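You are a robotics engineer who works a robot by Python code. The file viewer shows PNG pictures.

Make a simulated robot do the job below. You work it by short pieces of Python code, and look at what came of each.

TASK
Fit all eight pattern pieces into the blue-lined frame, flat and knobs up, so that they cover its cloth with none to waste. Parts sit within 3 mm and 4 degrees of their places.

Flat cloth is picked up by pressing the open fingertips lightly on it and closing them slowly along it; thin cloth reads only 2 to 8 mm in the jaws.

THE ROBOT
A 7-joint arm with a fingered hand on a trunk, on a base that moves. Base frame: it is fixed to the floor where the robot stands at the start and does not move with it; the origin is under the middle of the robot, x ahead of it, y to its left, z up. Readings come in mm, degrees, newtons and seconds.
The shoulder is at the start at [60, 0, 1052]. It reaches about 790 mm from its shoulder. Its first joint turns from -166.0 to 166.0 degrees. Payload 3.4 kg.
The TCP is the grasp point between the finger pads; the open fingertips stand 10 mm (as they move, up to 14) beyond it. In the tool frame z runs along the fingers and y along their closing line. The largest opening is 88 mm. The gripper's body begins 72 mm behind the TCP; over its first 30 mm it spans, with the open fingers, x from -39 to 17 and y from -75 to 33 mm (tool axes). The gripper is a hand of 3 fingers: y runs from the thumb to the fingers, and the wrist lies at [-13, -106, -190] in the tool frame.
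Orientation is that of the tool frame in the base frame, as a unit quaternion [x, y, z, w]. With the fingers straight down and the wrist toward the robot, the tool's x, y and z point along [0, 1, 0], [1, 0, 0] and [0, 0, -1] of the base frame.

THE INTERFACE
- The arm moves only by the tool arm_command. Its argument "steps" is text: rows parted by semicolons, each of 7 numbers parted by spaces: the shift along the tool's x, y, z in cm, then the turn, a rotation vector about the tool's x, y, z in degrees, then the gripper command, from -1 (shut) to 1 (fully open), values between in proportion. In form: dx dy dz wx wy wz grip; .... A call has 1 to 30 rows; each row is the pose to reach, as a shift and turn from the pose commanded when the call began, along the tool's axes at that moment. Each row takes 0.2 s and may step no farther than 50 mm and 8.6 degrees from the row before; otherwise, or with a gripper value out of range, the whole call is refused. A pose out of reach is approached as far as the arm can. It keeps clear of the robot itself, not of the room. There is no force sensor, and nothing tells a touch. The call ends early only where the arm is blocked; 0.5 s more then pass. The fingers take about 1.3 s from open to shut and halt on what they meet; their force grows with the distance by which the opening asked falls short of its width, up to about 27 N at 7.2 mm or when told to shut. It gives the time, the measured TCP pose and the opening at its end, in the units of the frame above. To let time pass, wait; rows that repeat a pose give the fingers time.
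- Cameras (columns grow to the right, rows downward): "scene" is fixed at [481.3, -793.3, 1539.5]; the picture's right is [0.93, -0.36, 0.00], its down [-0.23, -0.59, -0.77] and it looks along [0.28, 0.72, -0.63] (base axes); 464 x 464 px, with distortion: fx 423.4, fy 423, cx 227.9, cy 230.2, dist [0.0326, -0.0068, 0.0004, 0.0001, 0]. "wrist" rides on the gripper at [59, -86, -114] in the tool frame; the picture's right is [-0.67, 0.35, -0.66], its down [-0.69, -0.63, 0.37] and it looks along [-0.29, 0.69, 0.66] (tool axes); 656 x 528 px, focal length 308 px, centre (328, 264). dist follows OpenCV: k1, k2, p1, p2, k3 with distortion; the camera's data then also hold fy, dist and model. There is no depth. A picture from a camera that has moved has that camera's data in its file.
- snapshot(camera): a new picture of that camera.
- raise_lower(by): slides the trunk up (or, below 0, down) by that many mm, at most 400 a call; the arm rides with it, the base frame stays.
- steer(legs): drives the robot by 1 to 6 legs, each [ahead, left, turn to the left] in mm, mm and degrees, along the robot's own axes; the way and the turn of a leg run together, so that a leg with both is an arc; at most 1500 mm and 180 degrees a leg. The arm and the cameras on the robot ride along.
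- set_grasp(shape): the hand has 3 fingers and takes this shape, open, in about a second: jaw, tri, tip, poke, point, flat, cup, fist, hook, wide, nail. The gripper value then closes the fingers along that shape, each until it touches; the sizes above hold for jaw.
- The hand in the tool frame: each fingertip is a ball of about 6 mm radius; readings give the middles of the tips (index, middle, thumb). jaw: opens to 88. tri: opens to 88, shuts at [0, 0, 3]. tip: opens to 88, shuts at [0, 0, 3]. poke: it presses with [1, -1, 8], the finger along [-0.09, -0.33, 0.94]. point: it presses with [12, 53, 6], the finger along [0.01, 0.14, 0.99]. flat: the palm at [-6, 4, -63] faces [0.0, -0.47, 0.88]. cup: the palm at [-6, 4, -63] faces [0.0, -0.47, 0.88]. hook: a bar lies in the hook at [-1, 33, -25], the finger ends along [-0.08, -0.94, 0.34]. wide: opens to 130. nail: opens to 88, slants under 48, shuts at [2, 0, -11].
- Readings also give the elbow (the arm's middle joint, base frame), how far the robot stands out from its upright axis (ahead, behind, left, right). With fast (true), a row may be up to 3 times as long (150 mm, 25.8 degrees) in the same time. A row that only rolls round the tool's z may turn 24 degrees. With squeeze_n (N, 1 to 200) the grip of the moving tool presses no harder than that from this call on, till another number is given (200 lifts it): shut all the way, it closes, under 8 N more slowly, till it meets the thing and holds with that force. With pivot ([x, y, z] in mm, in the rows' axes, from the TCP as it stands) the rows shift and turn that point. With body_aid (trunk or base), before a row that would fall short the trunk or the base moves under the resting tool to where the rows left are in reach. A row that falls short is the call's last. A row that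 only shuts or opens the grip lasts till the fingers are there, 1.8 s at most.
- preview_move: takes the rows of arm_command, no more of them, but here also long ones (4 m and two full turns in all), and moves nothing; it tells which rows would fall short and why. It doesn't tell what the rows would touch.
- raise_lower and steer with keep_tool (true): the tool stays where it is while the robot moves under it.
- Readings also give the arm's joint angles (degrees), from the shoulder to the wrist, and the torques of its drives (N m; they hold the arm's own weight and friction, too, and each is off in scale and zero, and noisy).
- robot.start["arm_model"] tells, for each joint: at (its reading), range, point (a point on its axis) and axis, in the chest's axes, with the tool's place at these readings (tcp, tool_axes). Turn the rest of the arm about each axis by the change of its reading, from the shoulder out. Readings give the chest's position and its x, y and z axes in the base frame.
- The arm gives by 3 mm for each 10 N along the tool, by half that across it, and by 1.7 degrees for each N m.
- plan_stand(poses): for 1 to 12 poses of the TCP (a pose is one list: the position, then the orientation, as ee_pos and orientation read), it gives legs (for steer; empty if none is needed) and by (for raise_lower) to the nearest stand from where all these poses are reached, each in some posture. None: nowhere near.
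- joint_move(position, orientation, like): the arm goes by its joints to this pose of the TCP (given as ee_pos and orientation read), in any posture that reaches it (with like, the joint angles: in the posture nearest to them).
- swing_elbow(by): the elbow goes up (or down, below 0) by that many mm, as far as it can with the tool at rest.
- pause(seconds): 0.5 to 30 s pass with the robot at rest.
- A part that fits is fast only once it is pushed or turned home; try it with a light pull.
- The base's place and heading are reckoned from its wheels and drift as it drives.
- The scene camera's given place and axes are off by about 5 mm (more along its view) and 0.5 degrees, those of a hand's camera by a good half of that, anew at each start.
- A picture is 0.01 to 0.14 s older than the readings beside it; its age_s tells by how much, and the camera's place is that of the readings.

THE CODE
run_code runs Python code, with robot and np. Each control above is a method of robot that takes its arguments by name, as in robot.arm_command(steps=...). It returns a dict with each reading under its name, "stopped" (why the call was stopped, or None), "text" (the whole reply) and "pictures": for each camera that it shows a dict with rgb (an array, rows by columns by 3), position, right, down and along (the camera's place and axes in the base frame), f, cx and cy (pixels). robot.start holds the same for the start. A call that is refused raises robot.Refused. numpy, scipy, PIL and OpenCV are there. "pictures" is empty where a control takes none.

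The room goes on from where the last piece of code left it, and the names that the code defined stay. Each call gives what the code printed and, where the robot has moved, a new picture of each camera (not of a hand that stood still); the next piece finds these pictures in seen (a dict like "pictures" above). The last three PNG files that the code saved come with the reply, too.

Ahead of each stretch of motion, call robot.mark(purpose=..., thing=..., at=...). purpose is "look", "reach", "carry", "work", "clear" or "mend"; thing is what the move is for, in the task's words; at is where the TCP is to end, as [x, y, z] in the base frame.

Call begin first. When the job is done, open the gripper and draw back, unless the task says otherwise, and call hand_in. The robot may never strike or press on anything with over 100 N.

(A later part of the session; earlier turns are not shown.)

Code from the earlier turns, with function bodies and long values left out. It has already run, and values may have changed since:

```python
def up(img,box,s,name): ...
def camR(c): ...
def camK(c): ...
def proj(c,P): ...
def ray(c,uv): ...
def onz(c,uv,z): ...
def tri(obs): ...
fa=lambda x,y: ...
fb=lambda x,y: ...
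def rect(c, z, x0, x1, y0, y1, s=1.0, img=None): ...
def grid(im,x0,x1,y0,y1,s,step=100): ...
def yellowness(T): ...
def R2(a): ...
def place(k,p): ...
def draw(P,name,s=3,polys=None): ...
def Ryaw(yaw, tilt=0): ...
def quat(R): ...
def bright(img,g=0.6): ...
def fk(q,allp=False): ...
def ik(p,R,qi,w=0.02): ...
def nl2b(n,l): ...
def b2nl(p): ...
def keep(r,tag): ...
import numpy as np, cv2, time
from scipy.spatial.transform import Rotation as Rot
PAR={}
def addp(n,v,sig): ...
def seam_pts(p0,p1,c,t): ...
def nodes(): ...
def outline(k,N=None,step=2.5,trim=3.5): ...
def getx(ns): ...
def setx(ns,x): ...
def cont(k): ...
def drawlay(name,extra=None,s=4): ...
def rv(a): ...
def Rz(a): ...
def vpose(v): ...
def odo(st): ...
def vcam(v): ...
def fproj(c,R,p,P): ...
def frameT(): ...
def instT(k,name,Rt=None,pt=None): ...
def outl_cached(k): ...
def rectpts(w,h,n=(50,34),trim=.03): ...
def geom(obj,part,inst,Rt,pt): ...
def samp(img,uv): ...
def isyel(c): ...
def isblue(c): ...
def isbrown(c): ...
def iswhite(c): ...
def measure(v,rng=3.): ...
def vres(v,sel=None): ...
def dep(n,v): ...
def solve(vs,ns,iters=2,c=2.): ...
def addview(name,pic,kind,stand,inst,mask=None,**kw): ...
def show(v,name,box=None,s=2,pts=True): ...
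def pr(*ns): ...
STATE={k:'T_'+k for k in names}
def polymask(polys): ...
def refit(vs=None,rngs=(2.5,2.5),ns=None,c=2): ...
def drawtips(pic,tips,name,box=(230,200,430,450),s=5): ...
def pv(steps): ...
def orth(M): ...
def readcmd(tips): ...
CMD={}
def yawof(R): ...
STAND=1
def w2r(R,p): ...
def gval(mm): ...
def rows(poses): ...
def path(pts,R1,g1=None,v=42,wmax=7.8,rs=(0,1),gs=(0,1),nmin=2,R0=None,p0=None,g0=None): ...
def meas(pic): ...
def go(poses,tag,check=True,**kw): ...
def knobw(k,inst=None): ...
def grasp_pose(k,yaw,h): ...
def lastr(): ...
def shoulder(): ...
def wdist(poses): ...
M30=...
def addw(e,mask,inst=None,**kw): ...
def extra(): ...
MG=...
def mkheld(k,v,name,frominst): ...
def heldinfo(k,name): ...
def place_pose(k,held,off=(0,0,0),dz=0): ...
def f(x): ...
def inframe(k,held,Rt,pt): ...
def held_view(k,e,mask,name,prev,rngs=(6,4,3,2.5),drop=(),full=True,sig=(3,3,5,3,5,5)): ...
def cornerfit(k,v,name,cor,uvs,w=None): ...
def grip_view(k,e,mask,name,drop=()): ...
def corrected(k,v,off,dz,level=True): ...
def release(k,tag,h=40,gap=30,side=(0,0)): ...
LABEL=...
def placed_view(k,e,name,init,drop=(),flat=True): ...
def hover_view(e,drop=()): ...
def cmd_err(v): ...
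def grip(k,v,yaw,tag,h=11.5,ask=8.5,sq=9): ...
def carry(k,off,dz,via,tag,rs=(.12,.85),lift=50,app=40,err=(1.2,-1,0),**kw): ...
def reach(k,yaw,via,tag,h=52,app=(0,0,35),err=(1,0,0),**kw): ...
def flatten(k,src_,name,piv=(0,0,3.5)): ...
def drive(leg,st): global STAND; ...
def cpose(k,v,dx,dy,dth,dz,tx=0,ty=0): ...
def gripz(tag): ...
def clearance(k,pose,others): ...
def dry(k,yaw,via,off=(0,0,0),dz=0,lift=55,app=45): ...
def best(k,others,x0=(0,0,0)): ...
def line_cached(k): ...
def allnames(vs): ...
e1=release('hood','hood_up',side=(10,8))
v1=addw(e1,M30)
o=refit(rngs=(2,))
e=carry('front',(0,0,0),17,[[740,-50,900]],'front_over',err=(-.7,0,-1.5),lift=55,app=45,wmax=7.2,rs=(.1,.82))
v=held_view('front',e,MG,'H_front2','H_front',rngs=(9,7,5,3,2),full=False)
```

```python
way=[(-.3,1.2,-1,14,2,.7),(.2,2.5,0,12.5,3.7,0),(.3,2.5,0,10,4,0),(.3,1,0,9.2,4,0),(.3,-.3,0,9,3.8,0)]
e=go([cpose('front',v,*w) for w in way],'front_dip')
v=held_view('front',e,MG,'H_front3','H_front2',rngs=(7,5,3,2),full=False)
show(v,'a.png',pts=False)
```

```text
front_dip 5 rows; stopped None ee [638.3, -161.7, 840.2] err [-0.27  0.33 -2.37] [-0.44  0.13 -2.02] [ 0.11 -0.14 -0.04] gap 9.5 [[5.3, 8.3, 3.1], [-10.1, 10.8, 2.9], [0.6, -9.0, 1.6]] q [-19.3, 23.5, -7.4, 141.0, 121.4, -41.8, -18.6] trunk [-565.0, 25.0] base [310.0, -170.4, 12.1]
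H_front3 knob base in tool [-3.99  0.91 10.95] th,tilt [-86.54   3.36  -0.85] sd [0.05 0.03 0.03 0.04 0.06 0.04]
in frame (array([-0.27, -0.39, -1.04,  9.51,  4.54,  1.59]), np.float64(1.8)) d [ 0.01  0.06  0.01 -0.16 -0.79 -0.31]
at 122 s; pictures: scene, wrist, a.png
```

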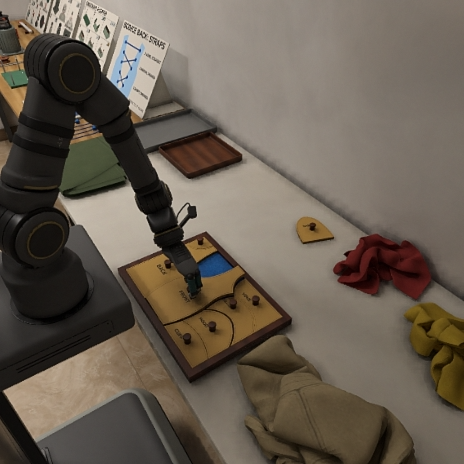

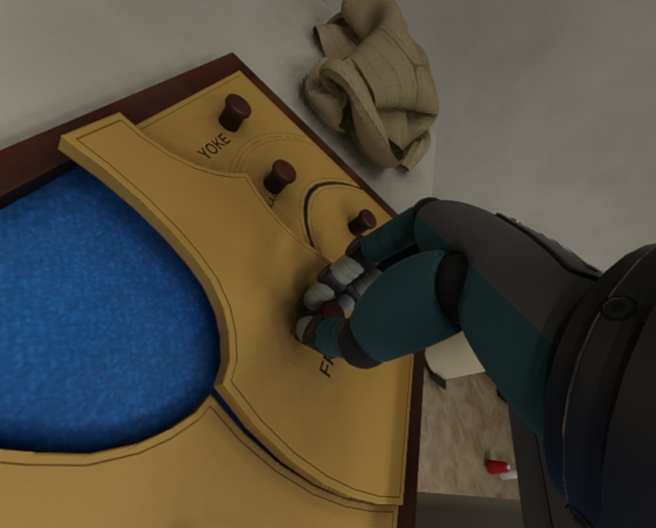

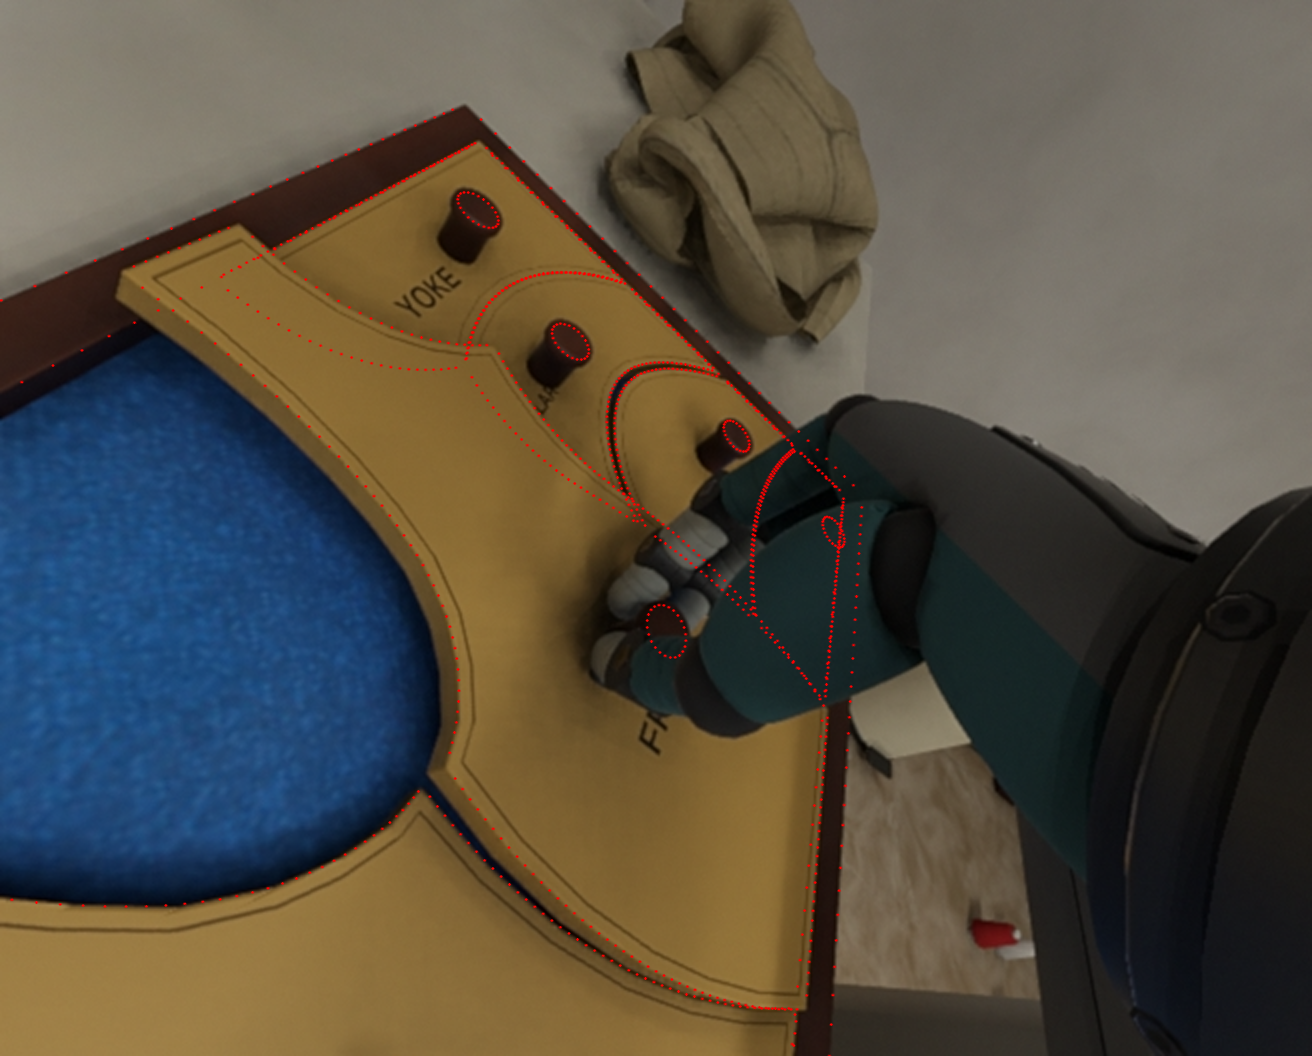

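```python
for pose in ((.2,-.3,.3),(.2,-.3,0),(.4,-.3,.4),(0.2,0,.3)): print(pose,clearance('front',pose,['back','cuff','hood','collar','yoke']))
way=[(.2,-.5,.3,8.8,4,.5),(.3,-.7,.4,7,3.3,0),(.3,-.7,.4,5,2.3,0),(.3,-.6,.4,3,1.2,0),(.3,-.4,.3,1.3,.3,0),(.3,-.3,.2,.2,0,0)]
e=go([cpose('front',v,*w) for w in way],'front_set')
v=held_view('front',e,MG,'H_front4','H_front3',rngs=(7,5,3,2),full=False)
show(v,'a.png',pts=False)
```

```text
(0.2, -0.3, 0.3) {'B': 0.22, 'T': 0.96, 'back': 0.94, 'cuff': 1.29, 'hood': 1.3, 'collar': 0.97, 'yoke': 2.14}
(0.2, -0.3, 0) {'B': 0.47, 'T': 1.07, 'back': 1.0, 'cuff': 1.57, 'hood': 1.3, 'collar': 0.47, 'yoke': 1.48}
(0.4, -0.3, 0.4) {'B': 0.13, 'T': 0.92, 'back': 1.1, 'cuff': 0.99, 'hood': 1.1, 'collar': 0.97, 'yoke': 2.03}
(0.2, 0, 0.3) {'B': 0.52, 'T': 0.66, 'back': 0.83, 'cuff': 1.39, 'hood': 1.26, 'collar': 1.12, 'yoke': 1.88}
front_set 6 rows; stopped None ee [640.2, -161.5, 831.9] err [ 0.65  0.41 -0.75] [ 0.52 -0.85 -2.07] [ 0.19 -0.    0.05] gap 8.3 [[5.3, 8.3, 3.1], [-9.5, 10.6, 4.2], [1.2, -8.8, 2.8]] q [-18.4, 27.8, -6.1, 137.2, 123.6, -44.3, -23.5] trunk [-565.0, 25.0] base [310.0, -170.4, 12.1]
H_front4 knob base in tool [-3.98  1.25 11.28] th,tilt [-87.13   3.27  -1.03] sd [0.05 0.03 0.03 0.04 0.07 0.04]
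in frame (array([ 0.62,  0.61, -0.19,  0.48,  0.2 , -0.05]), np.float64(0.1)) d [-0.02 -0.1   0.11 -0.26  0.4   0.35]
at 124 s; pictures: scene, wrist, a.png
```

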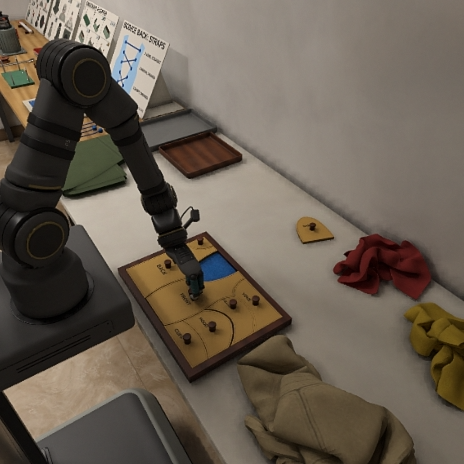

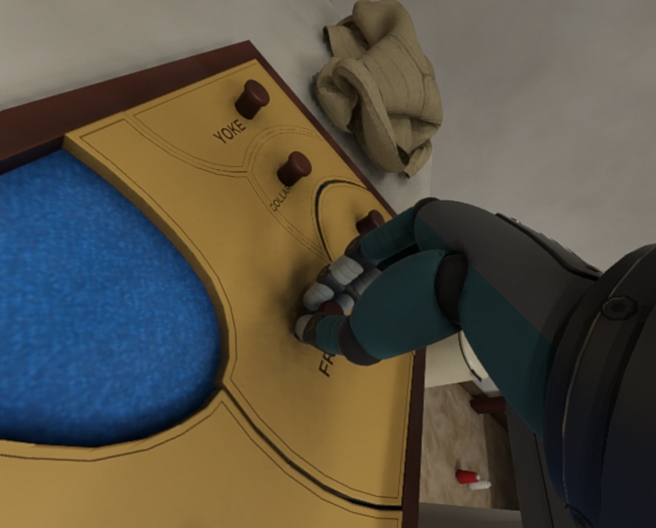

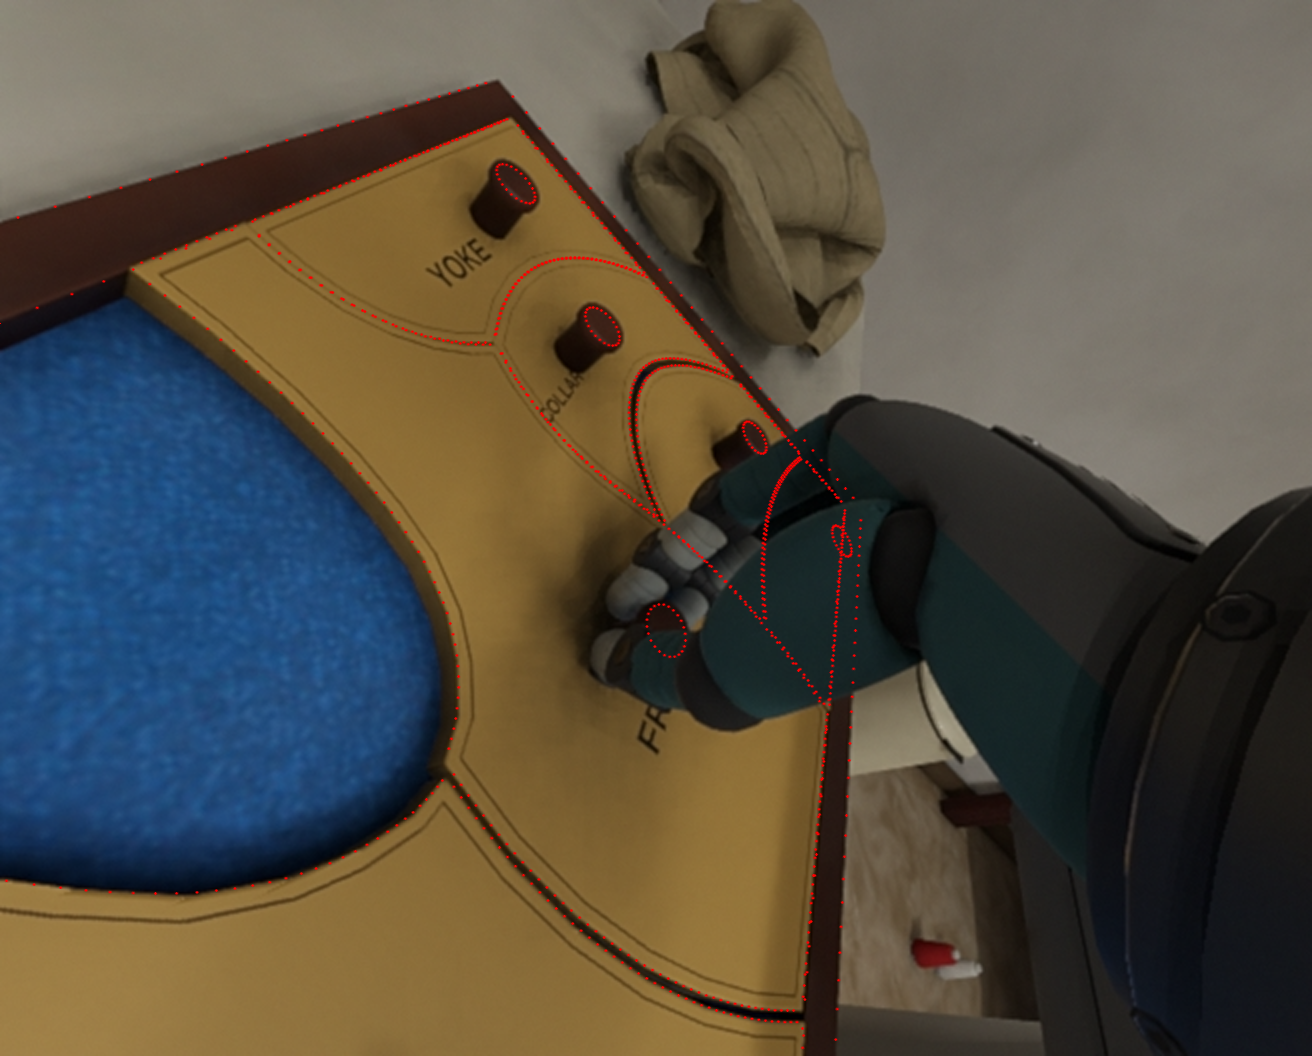

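```python
e1=release('front','front_up',side=(14,3))
e=reach('pocket',-15,[CMD['p']+[90,25,25]],'pocket_hover',app=(-45,-10,30),err=(-.5,-.5,-2))
addp('P_front',[.6,.6,-.2,0,0,0],[3,3,3,.05,.05,.05]); STATE['front']='P_front'
v1=addw(e1,M30); refit([v1],(5,3,2),['d_front_up','P_front'])
v=addw(e,M30); refit([v],(6,4,3),['d_pocket_hover']); o=refit(rngs=(2,)); print(o['front_up'],o['pocket_hover'])
pr('P_front','P_back2','gap','WH','fWH')
print(best('pocket',['back','front']))
dry('pocket',-15,[[850,-70,895]])
show(v1,'a.png'); show(v,'b.png')
```

```text
front_up 3 rows; stopped None ee [652.2, -160.1, 869.9] err [-1.35 -1.19 -2.75] [-1.92 -0.85 -3.23] [ 0.12 -0.1   0.15] gap 30.8 [[5.5, 22.4, 2.8], [-10.0, 21.3, 3.5], [0.4, -21.8, 2.3]] q [-16.4, 20.1, -4.9, 136.2, 128.2, -49.9, -32.5] trunk [-565.0, 25.0] base [310.0, -170.4, 12.1]
[286. 300. 324. 350. 377. 405. 434. 465. 497. 528. 547. 553.]
pocket_hover 12 rows; stopped None ee [1015.2, -44.0, 856.7] err [ 2.67  0.48 -4.41] [ 3.68 -1.7  -3.42] [-0.13 -0.01 -0.03] gap 30.8 [[5.5, 22.4, 2.8], [-10.0, 21.3, 3.5], [0.4, -21.8, 2.3]] q [5.5, 71.9, 17.2, 43.3, 129.9, -39.4, -125.4] trunk [-565.0, 25.0] base [310.0, -170.4, 12.1]
(1066, 0.57) (263, 0.52)
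P_front [ 0.81 -0.03 -0.11  0.01  0.02 -0.  ] +- [0.07 0.06 0.04 0.05 0.04 0.04]
P_back2 [ 0.04 -0.81 -0.17  0.05  0.08  0.08] +- [0.08 0.07 0.02 0.04 0.04 0.04]
gap [1.05] +- [0.03]
WH [319.34 218.93] +- [0.17 0.12]
fWH [320.7  220.54  14.38] +- [0.16 0.12 0.03]
(array([ 0.48, -0.13, -0.01]), {'T': 0.93, 'back': 1.12, 'front': 0.94})
94.87336801225698 [557. 556. 553. 544. 527. 507. 488. 471. 455. 442. 432. 423. 415. 410. 405. 401. 397. 394. 389. 375. 369. 369. 369.] would fall short: row 12, 13, 14, 15, 16, 17, 18, 19, 20, 21, 22, 23 (row 12: joint 7 at its end (1 is at the shoulder); short by 6.0 mm and 2.0 degrees; another posture of the arm reaches the last pose; with body_aid the robot looks for a place from which the rows are in reach)
fingertips at the last pose, as now bent (base frame): [[701.0, -76.0, 827.0], [716.0, -76.0, 827.0], [709.0, -120.0, 827.0]]
at 129 s; pictures: scene, wrist, a.png, b.png
```

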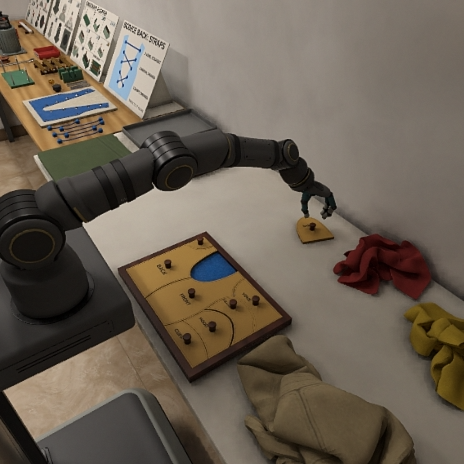

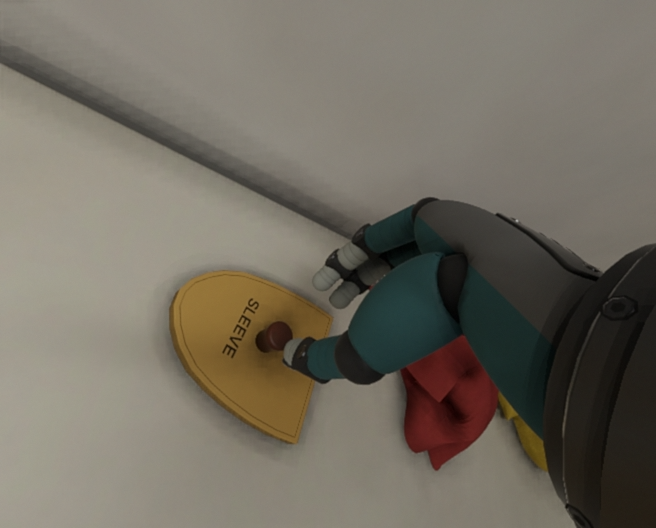

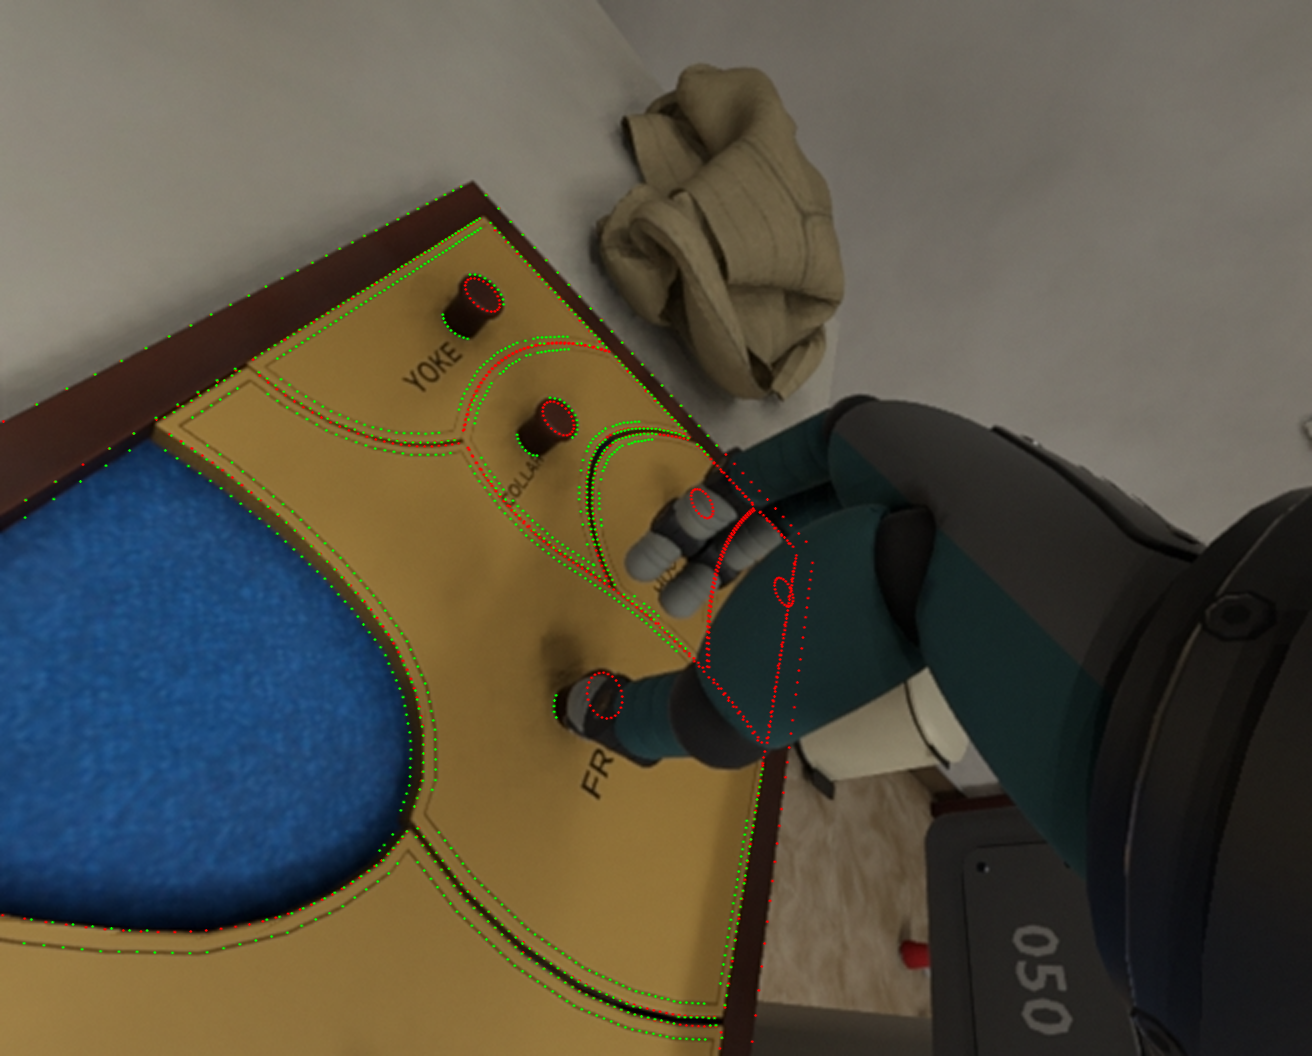

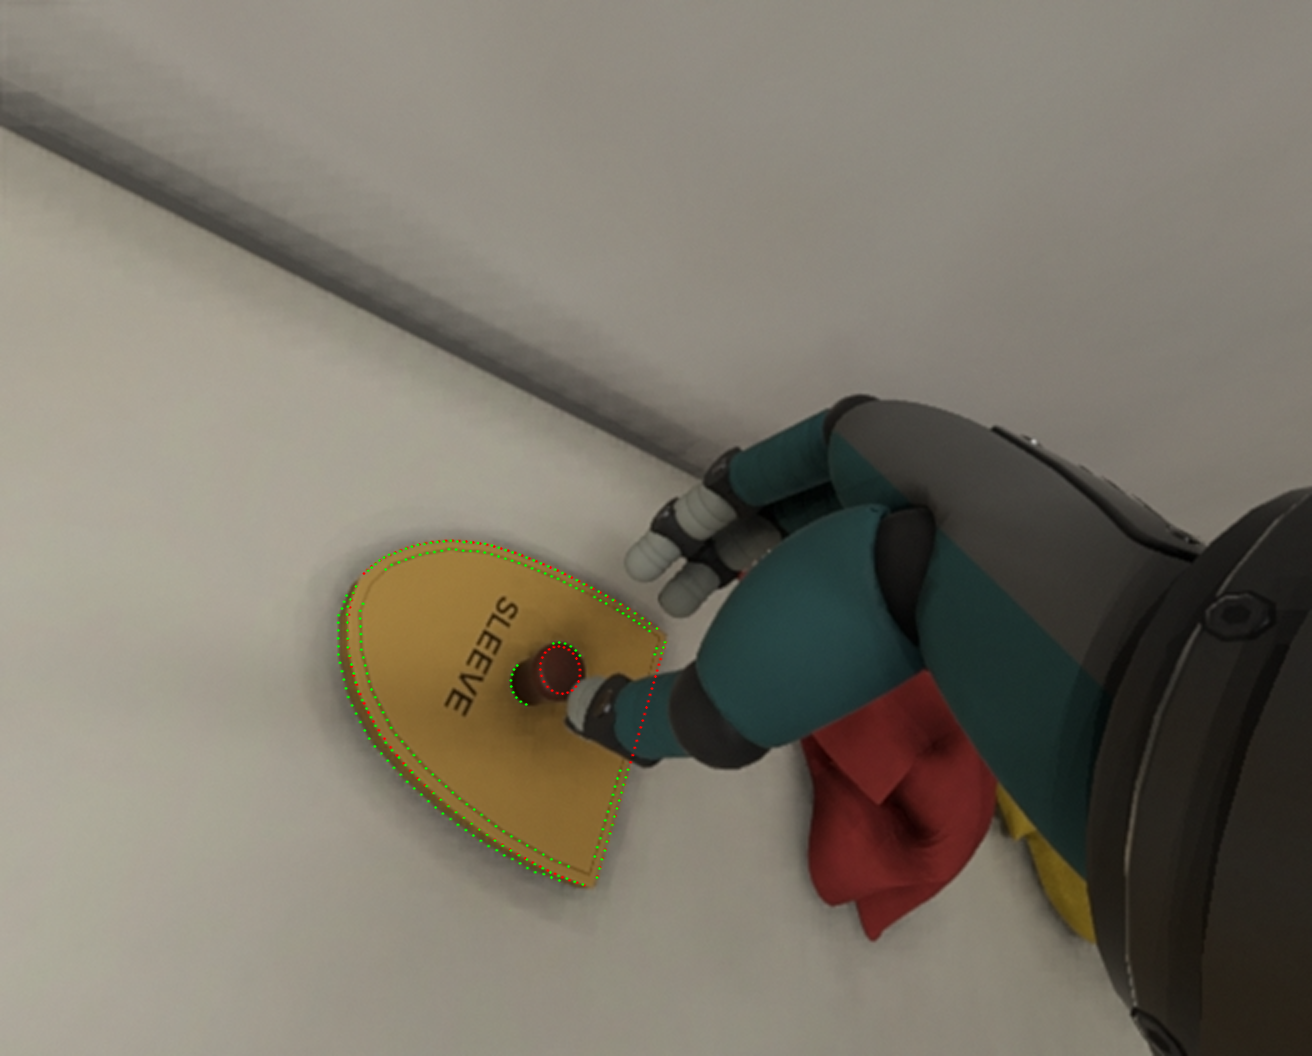

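```python
def dry2(k,yaw,via,rs,dz=0,lift=55,app=45):
    Rg,pg=grasp_pose(k,yaw,11.3); O,t=odo(STAND)
    Rw,tw=instT(k,STATE[k]); PAR['P_tmp']=np.array([0,0,0,dz,0,0.]); Rp,tp=instT(k,'P_tmp')
    R1=O.T@Rp@Rw.T@O@Rg; p1=O.T@(Rp@Rw.T@(O@pg+t-tw)+tp-t)
    ps=[(Rg,pg,-.8)]+path([pg+[0,0,lift]]+via+[p1+[0,0,app],p1],R1,R0=Rg,p0=pg,rs=rs,wmax=8.3)
    n=len(ps); ps=ps[:1]+ps[1:][::-2][::-1] if n>30 else ps
    print(yaw,via,rs,n,robot.preview_move(steps=rows(ps))['text'].split('\n')[0][:170])
for yaw in(-15,-22):
  for rs in((.3,.9),(.45,.9),(.55,.92)):
    dry2('pocket',yaw,[[850,-70,895]],rs)
```

```text
-15 [[850, -70, 895]] (0.3, 0.9) 26 would fall short: row 17, 18, 19, 20, 21, 22, 23, 24, 25, 26 (row 17: joint 7 at its end (1 is at the shoulder); short by 11.0 mm and 6.0 degrees; another posture of the 
-15 [[850, -70, 895]] (0.45, 0.9) 33 would fall short: row 13, 14, 15, 16, 17 (row 13: joint 7 at its end (1 is at the shoulder); short by 28.0 mm and 18.0 degrees; another posture of the arm reaches the las
-15 [[850, -70, 895]] (0.55, 0.92) 40 every row is in reach
-22 [[850, -70, 895]] (0.3, 0.9) 26 would fall short: row 18, 19, 20, 21, 22, 23, 24, 25, 26 (row 18: joint 7 at its end (1 is at the shoulder); short by 11.0 mm and 7.0 degrees; another posture of the arm 
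-22 [[850, -70, 895]] (0.45, 0.9) 33 every row is in reach
-22 [[850, -70, 895]] (0.55, 0.92) 40 every row is in reach
at 129 s; pictures: scene, wrist
```

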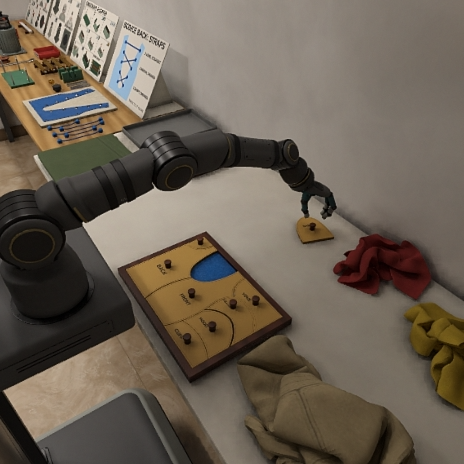

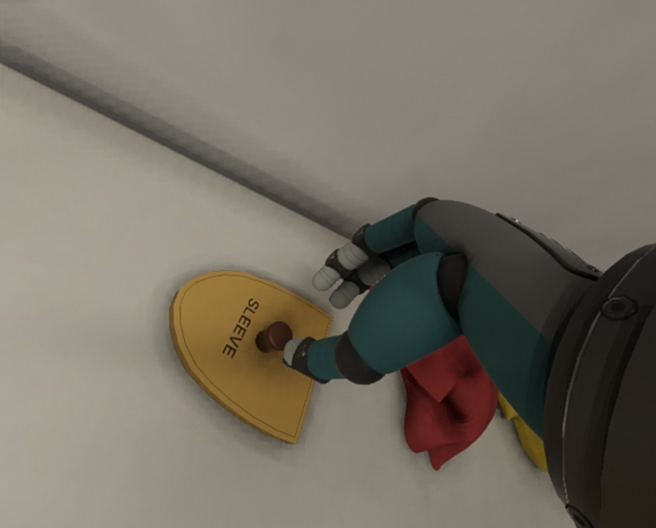

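```python
e=grip('pocket',v,-19,'pocket_grip',h=11.2,ask=8.3,sq=10)
v=addw(e,MG); mkheld('pocket',v,'H_pocket','T_pocket'); STATE['pocket']='H_pocket'; v['inst']['pocket']='H_pocket'
refit([v],(7,5,3,2),['H_pocket']); heldinfo('pocket','H_pocket'); print(gripz('pocket_grip'))
flatten('pocket','H_pocket','H_pocketF'); STATE['pocket']='H_pocketF'
from scipy.interpolate import PchipInterpolator
R1,p1=place_pose('pocket','H_pocketF',(.4,0,0),16); p1=p1-np.array([-.5,0,-1.5]); R0,p0=CMD['R'],CMD['p']
def carry_rows(xm,r0=8,r1=23,n=26):
    T=[-1,0,1,3,5,r0+1,r1-2,n,n+1]
    Q=np.array([p0,p0,p0+[0,0,6],p0+[-22,-3,55],p0+[-90,-12,72],[xm,-80,892],p1+[4,0,36],p1,p1])
    sp=PchipInterpolator(T,Q); w=Rot.from_matrix(R0.T@R1).as_rotvec()
    vel=np.array([np.clip(min(i-r0+.5,r1-i+.5)/1.6,0,1) for i in range(1,n+1)]); f=np.cumsum(vel)/vel.sum()
    return [(R0@Rot.from_rotvec(w*fi).as_matrix(),sp(i+1),CMD['g']) for i,fi in enumerate(f)]
for xm in(780,760,745):
    ps=carry_rows(xm); print(xm,np.linalg.norm(np.diff([p for _,p,_ in ps],axis=0),axis=1).max().round(),np.abs(np.diff([yawof(R) for R,_,_ in ps])).max().round(1),wdist(ps),robot.preview_move(steps=rows(ps))['text'].split('\n')[0][:170])
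```

```text
pocket_grip 3 rows; stopped None ee [1010.1, -41.5, 821.1] err [ 1.28  1.18 -1.18] [ 1.6   0.91 -2.15] [-0.16 -0.02 -0.03] gap 11.2 [[4.7, 8.3, 2.0], [-9.2, 10.6, 2.7], [1.0, -9.6, 1.0]] q [3.0, 76.6, 14.5, 41.0, 127.8, -39.1, -117.8] trunk [-565.0, 25.0] base [310.0, -170.4, 12.1]
H_pocket knob base in tool [-2.2   0.24 11.21] th,tilt [103.24   2.88  -3.13] sd [0.14 0.2  0.54 0.23 0.35 0.42]
13.021373958026638
780 43.0 7.4 [555. 546. 529. 499. 461. 421. 379. 340. 313. 299. 289. 282. 279. 278. 281. 287. 294. 304. 314. 326. 338. 350. 354. 354. 355. 355.] every row is in reach
760 50.0 7.4 [555. 546. 529. 500. 461. 417. 367. 322. 294. 282. 274. 270. 268. 270. 275. 282. 291. 302. 313. 326. 338. 350. 354. 354. 355. 355.] every row is in reach
745 56.0 7.4 [555. 546. 529. 500. 461. 413. 358. 309. 280. 270. 264. 261. 261. 265. 271. 279. 289. 301. 313. 326. 338. 350. 354. 354. 355. 355.] every row is in reach
at 132 s; pictures: scene, wrist
```

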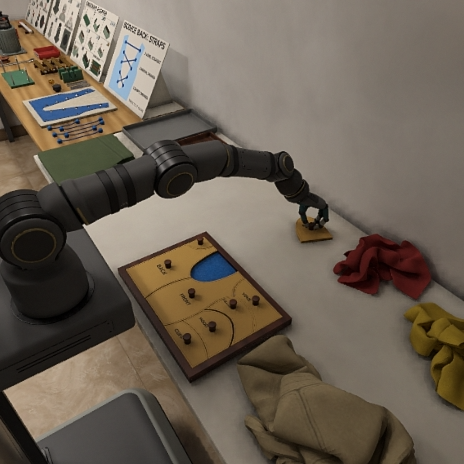

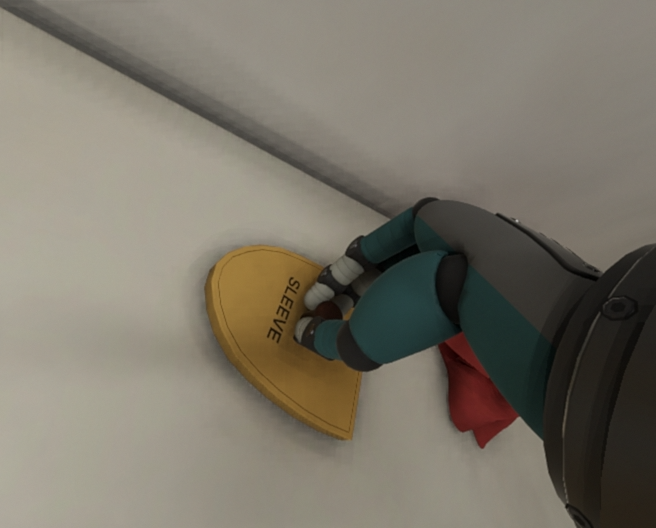

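```python
STATE['pocket']='H_pocket'; refit([v],(3,2,2,2),['H_pocket']); heldinfo('pocket','H_pocket'); show(v,'b.png',(170,200,420,470),4)
flatten('pocket','H_pocket','H_pocketF')
R1,p1=place_pose('pocket','H_pocketF',(.4,0,0),17); p1=p1-np.array([-.5,0,-1.5])
robot.mark(purpose='carry',thing=LABEL['pocket'],at=place_pose('pocket','H_pocketF')[1].round().tolist())
e=go(carry_rows(768),'pocket_over')
v=held_view('pocket',e,MG,'H_pocket2','H_pocket',rngs=(7,5,3,2,2),full=False)
show(v,'a.png')
```

```text
H_pocket knob base in tool [-2.86  0.23 11.37] th,tilt [99.    1.26 -0.53] sd [0.07 0.12 0.23 0.15 0.2  0.26]
pocket_over 26 rows; stopped None ee [705.4, -96.2, 848.0] err [-1.13  1.01 -1.16] [-1.23 -1.37 -2.22] [-0.3   0.17 -0.24] gap 8.7 [[4.5, 6.8, 3.3], [-10.5, 9.5, 2.6], [0.1, -11.9, 1.6]] q [78.8, 70.9, 70.6, 116.3, -41.1, 46.1, -72.2] trunk [-565.0, 25.0] base [310.0, -170.4, 12.1]
H_pocket2 knob base in tool [-2.55 -0.73 11.54] th,tilt [98.52  2.29 -5.  ] sd [0.08 0.12 0.22 0.16 0.19 0.22]
in frame (array([ 2.46, -0.12, -0.66, 16.3 , -5.48, -1.79]), np.float64(11.2)) d [-0.03 -0.05  0.07  1.42  0.61  0.56]
at 138 s; pictures: scene, wrist, b.png, a.png
```

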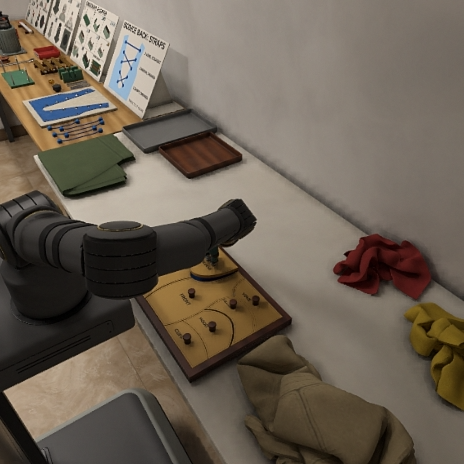

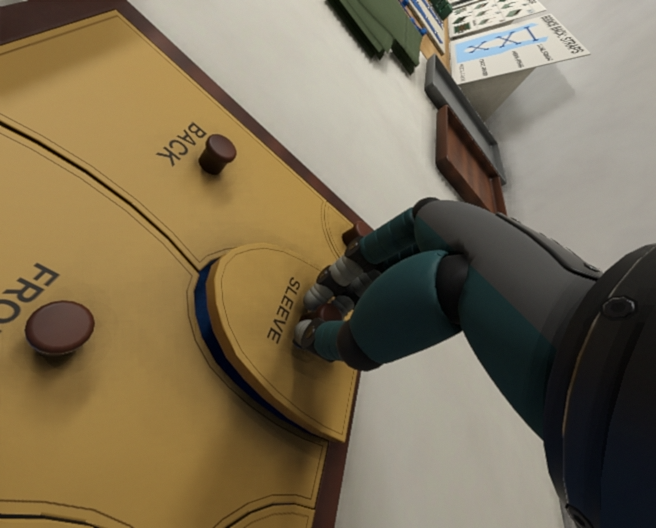

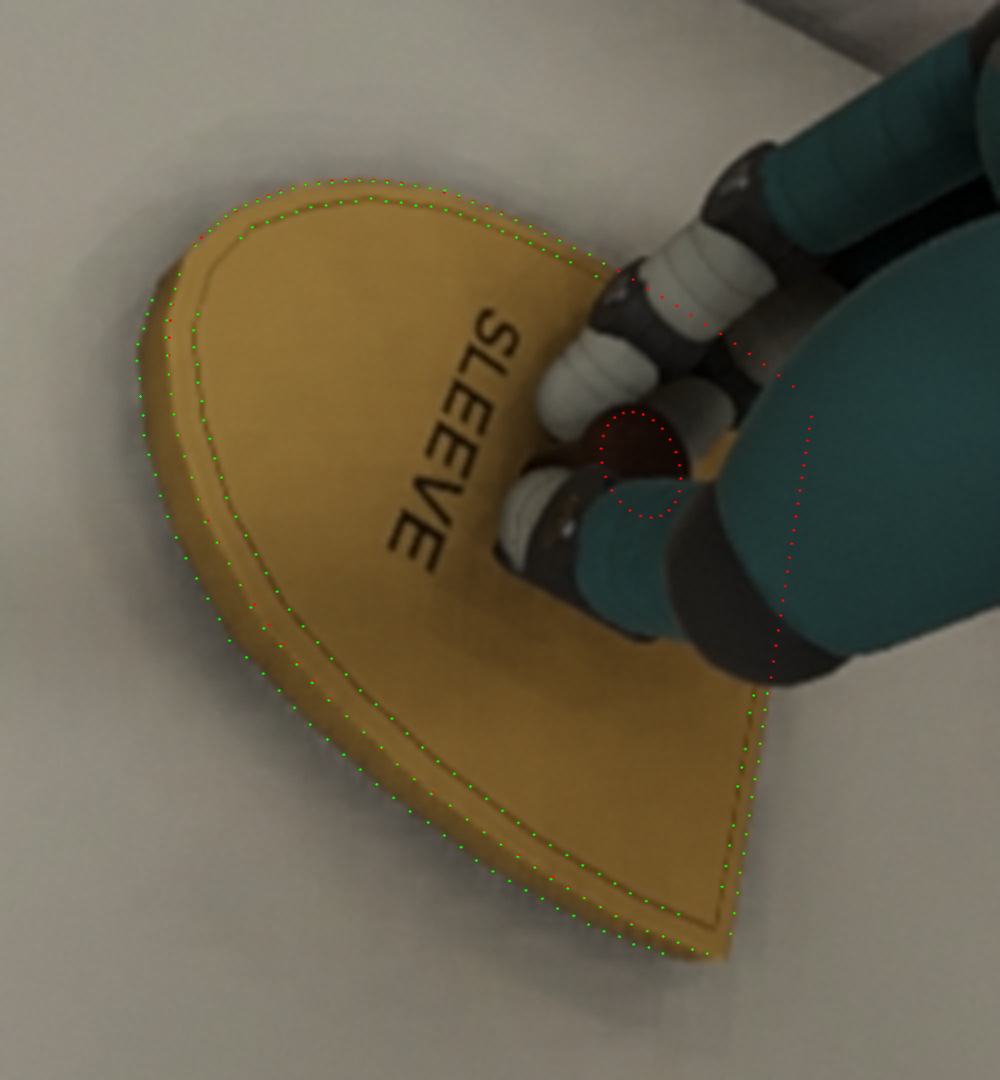

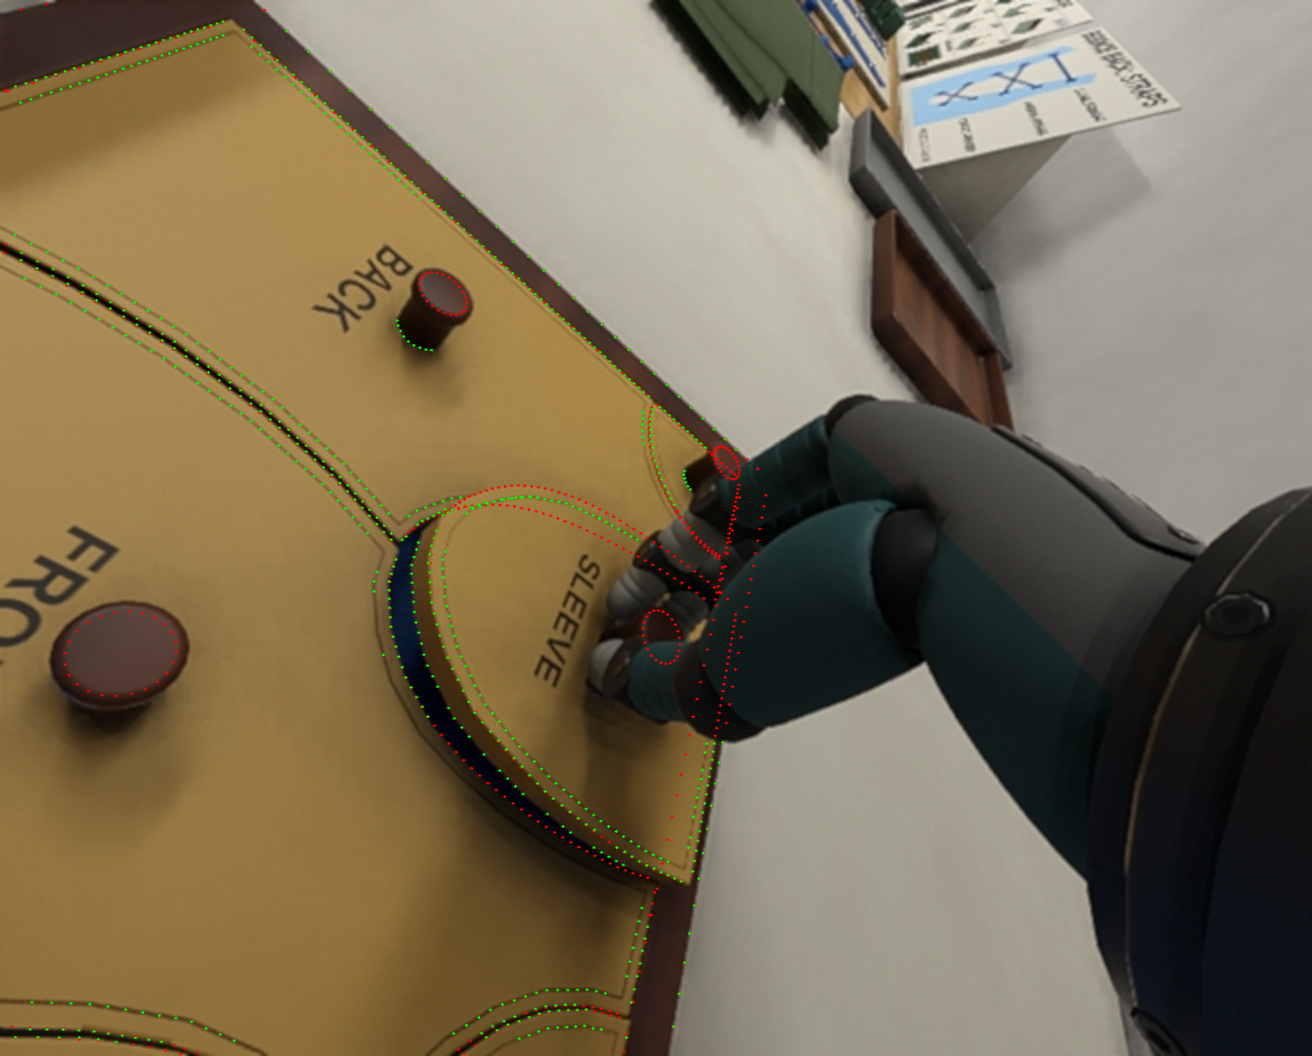

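```python
way=[(1.6,1,-.3,15.7,-2.3,-.9),(.8,2.3,0,13.5,1.8,0),(.5,2.5,0,10.8,4.5,0),(.5,2.2,0,8.5,4.8,0),(.5,.7,0,7.8,4.7,0),(.5,-.6,0,7.4,4.5,0)]
e=go([cpose('pocket',v,*w) for w in way],'pocket_dip')
v=held_view('pocket',e,MG,'H_pocket3','H_pocket2',rngs=(6,4,3,2,2),full=False); print(e['r']['elbow'])
show(v,'a.png',(130,180,430,500),4,pts=False)
```

```text
pocket_dip 6 rows; stopped None ee [703.6, -96.5, 837.2] err [-0.18 -0.25 -1.86] [-1.56 -0.67 -0.76] [-0.07 -0.03 -0.03] gap 7.7 [[4.5, 7.9, 2.7], [-9.6, 9.6, 3.7], [0.3, -12.5, 3.7]] q [85.8, 73.8, 69.9, 123.1, -45.5, 37.0, -79.0] trunk [-565.0, 25.0] base [310.0, -170.4, 12.1]
H_pocket3 knob base in tool [-2.01 -0.63 12.32] th,tilt [100.28   1.58  -4.63] sd [0.09 0.15 0.25 0.19 0.24 0.25]
in frame (array([ 0.13, -0.82,  1.94,  6.49,  5.21,  0.81]), np.float64(1.0)) d [ 0.02 -0.01  0.01  1.84 -0.09 -1.  ]
[471.6, -387.3, 1152.2]
at 140 s; pictures: scene, wrist, a.png
```

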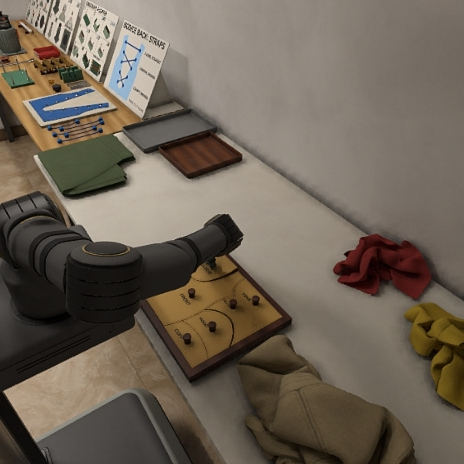

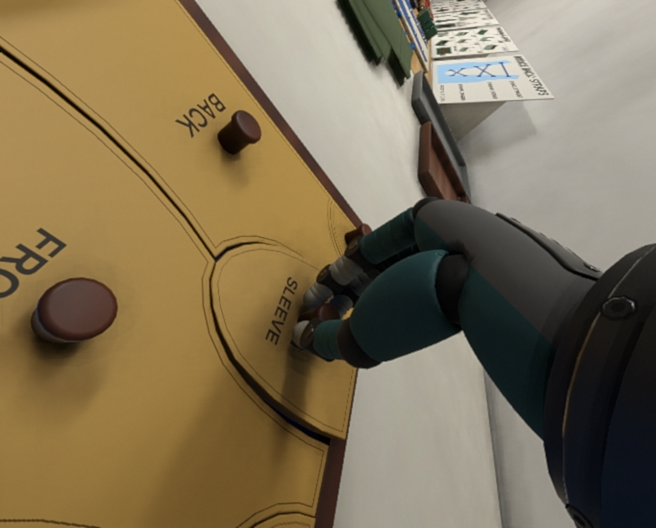

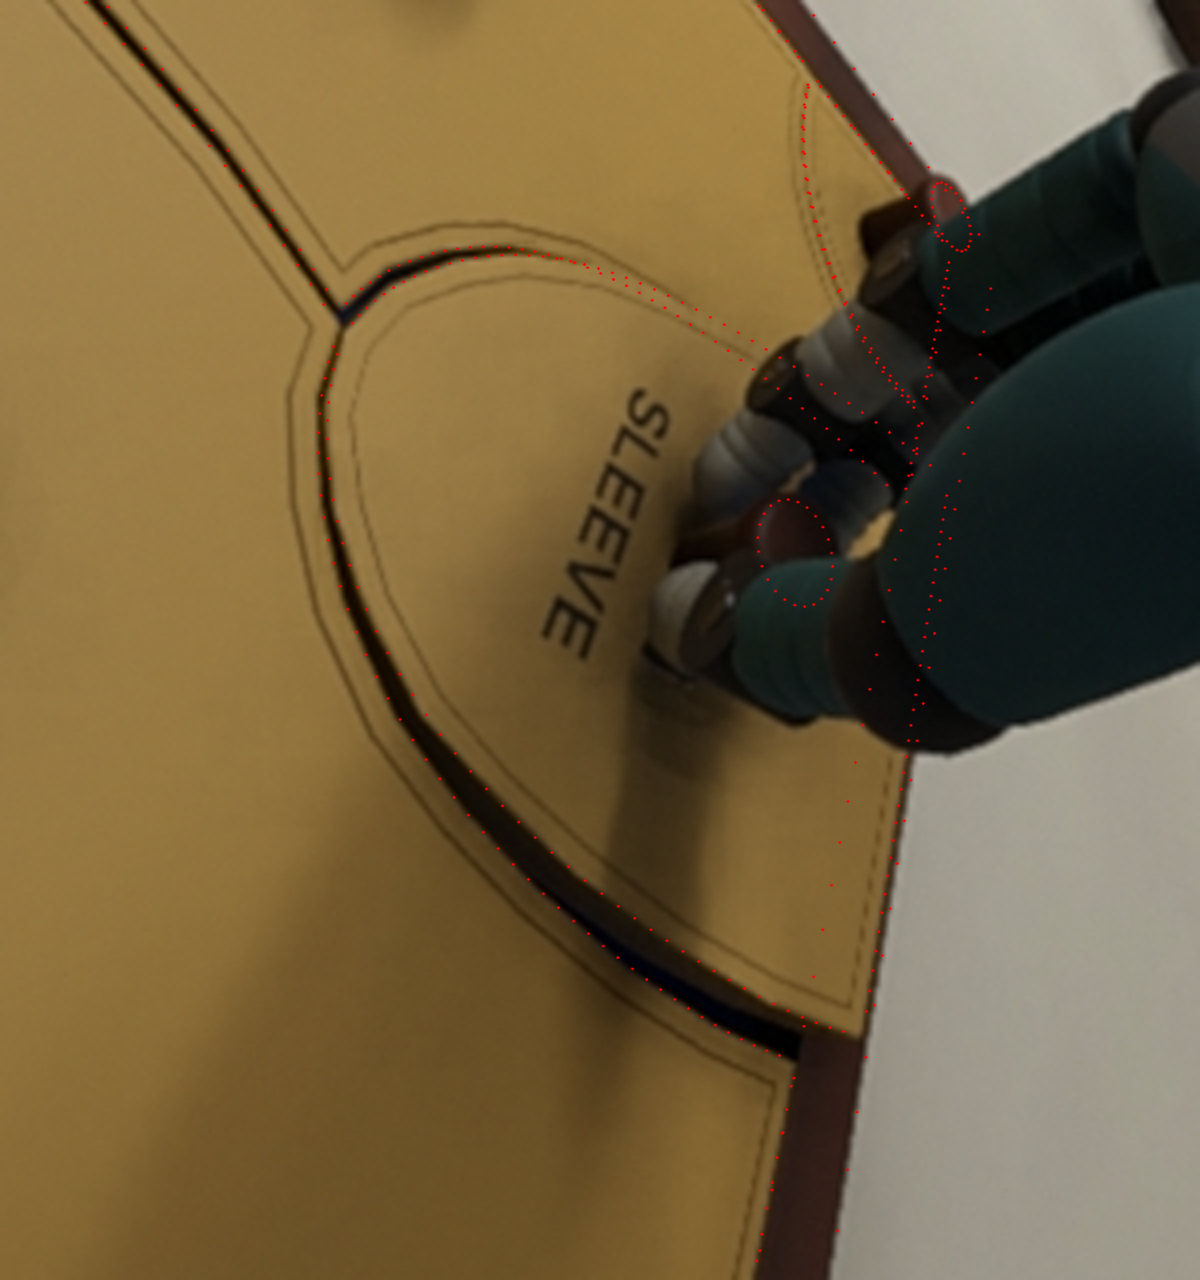

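```python
way=[(.5,-.7,.6,7.2,5.2,.4),(.7,-.7,-.1,6.8,4.8,0),(.7,-.8,-.1,5.2,3.3,0),(.7,-.8,-.1,3.3,1.7,0),(.6,-.6,0,1.5,.3,0),(.6,-.4,0,.1,0,0)]
e=go([cpose('pocket',v,*w) for w in way],'pocket_set')
v=held_view('pocket',e,MG,'H_pocket4','H_pocket3',rngs=(6,4,3,2,2),full=False)
show(v,'a.png',(130,180,430,500),4,pts=False)
```

```text
pocket_set 6 rows; stopped None ee [703.8, -95.4, 833.1] err [-1.5   0.58 -0.21] [-0.68 -1.14 -1.48] [-0.   -0.07 -0.08] gap 7.7 [[4.5, 7.9, 2.7], [-9.6, 9.6, 3.7], [0.3, -12.5, 3.7]] q [81.7, 72.3, 68.5, 120.2, -43.9, 38.7, -74.6] trunk [-565.0, 25.0] base [310.0, -170.4, 12.1]
H_pocket4 knob base in tool [-2.09 -0.63 12.43] th,tilt [100.69   1.53  -4.45] sd [0.09 0.15 0.25 0.19 0.25 0.26]
in frame (array([ 0.21, -0.77,  0.4 ,  0.66,  0.17,  0.01]), np.float64(0.5)) d [-0.06  0.04  0.05  0.44  0.66  0.37]
at 141 s; pictures: scene, wrist, a.png
```

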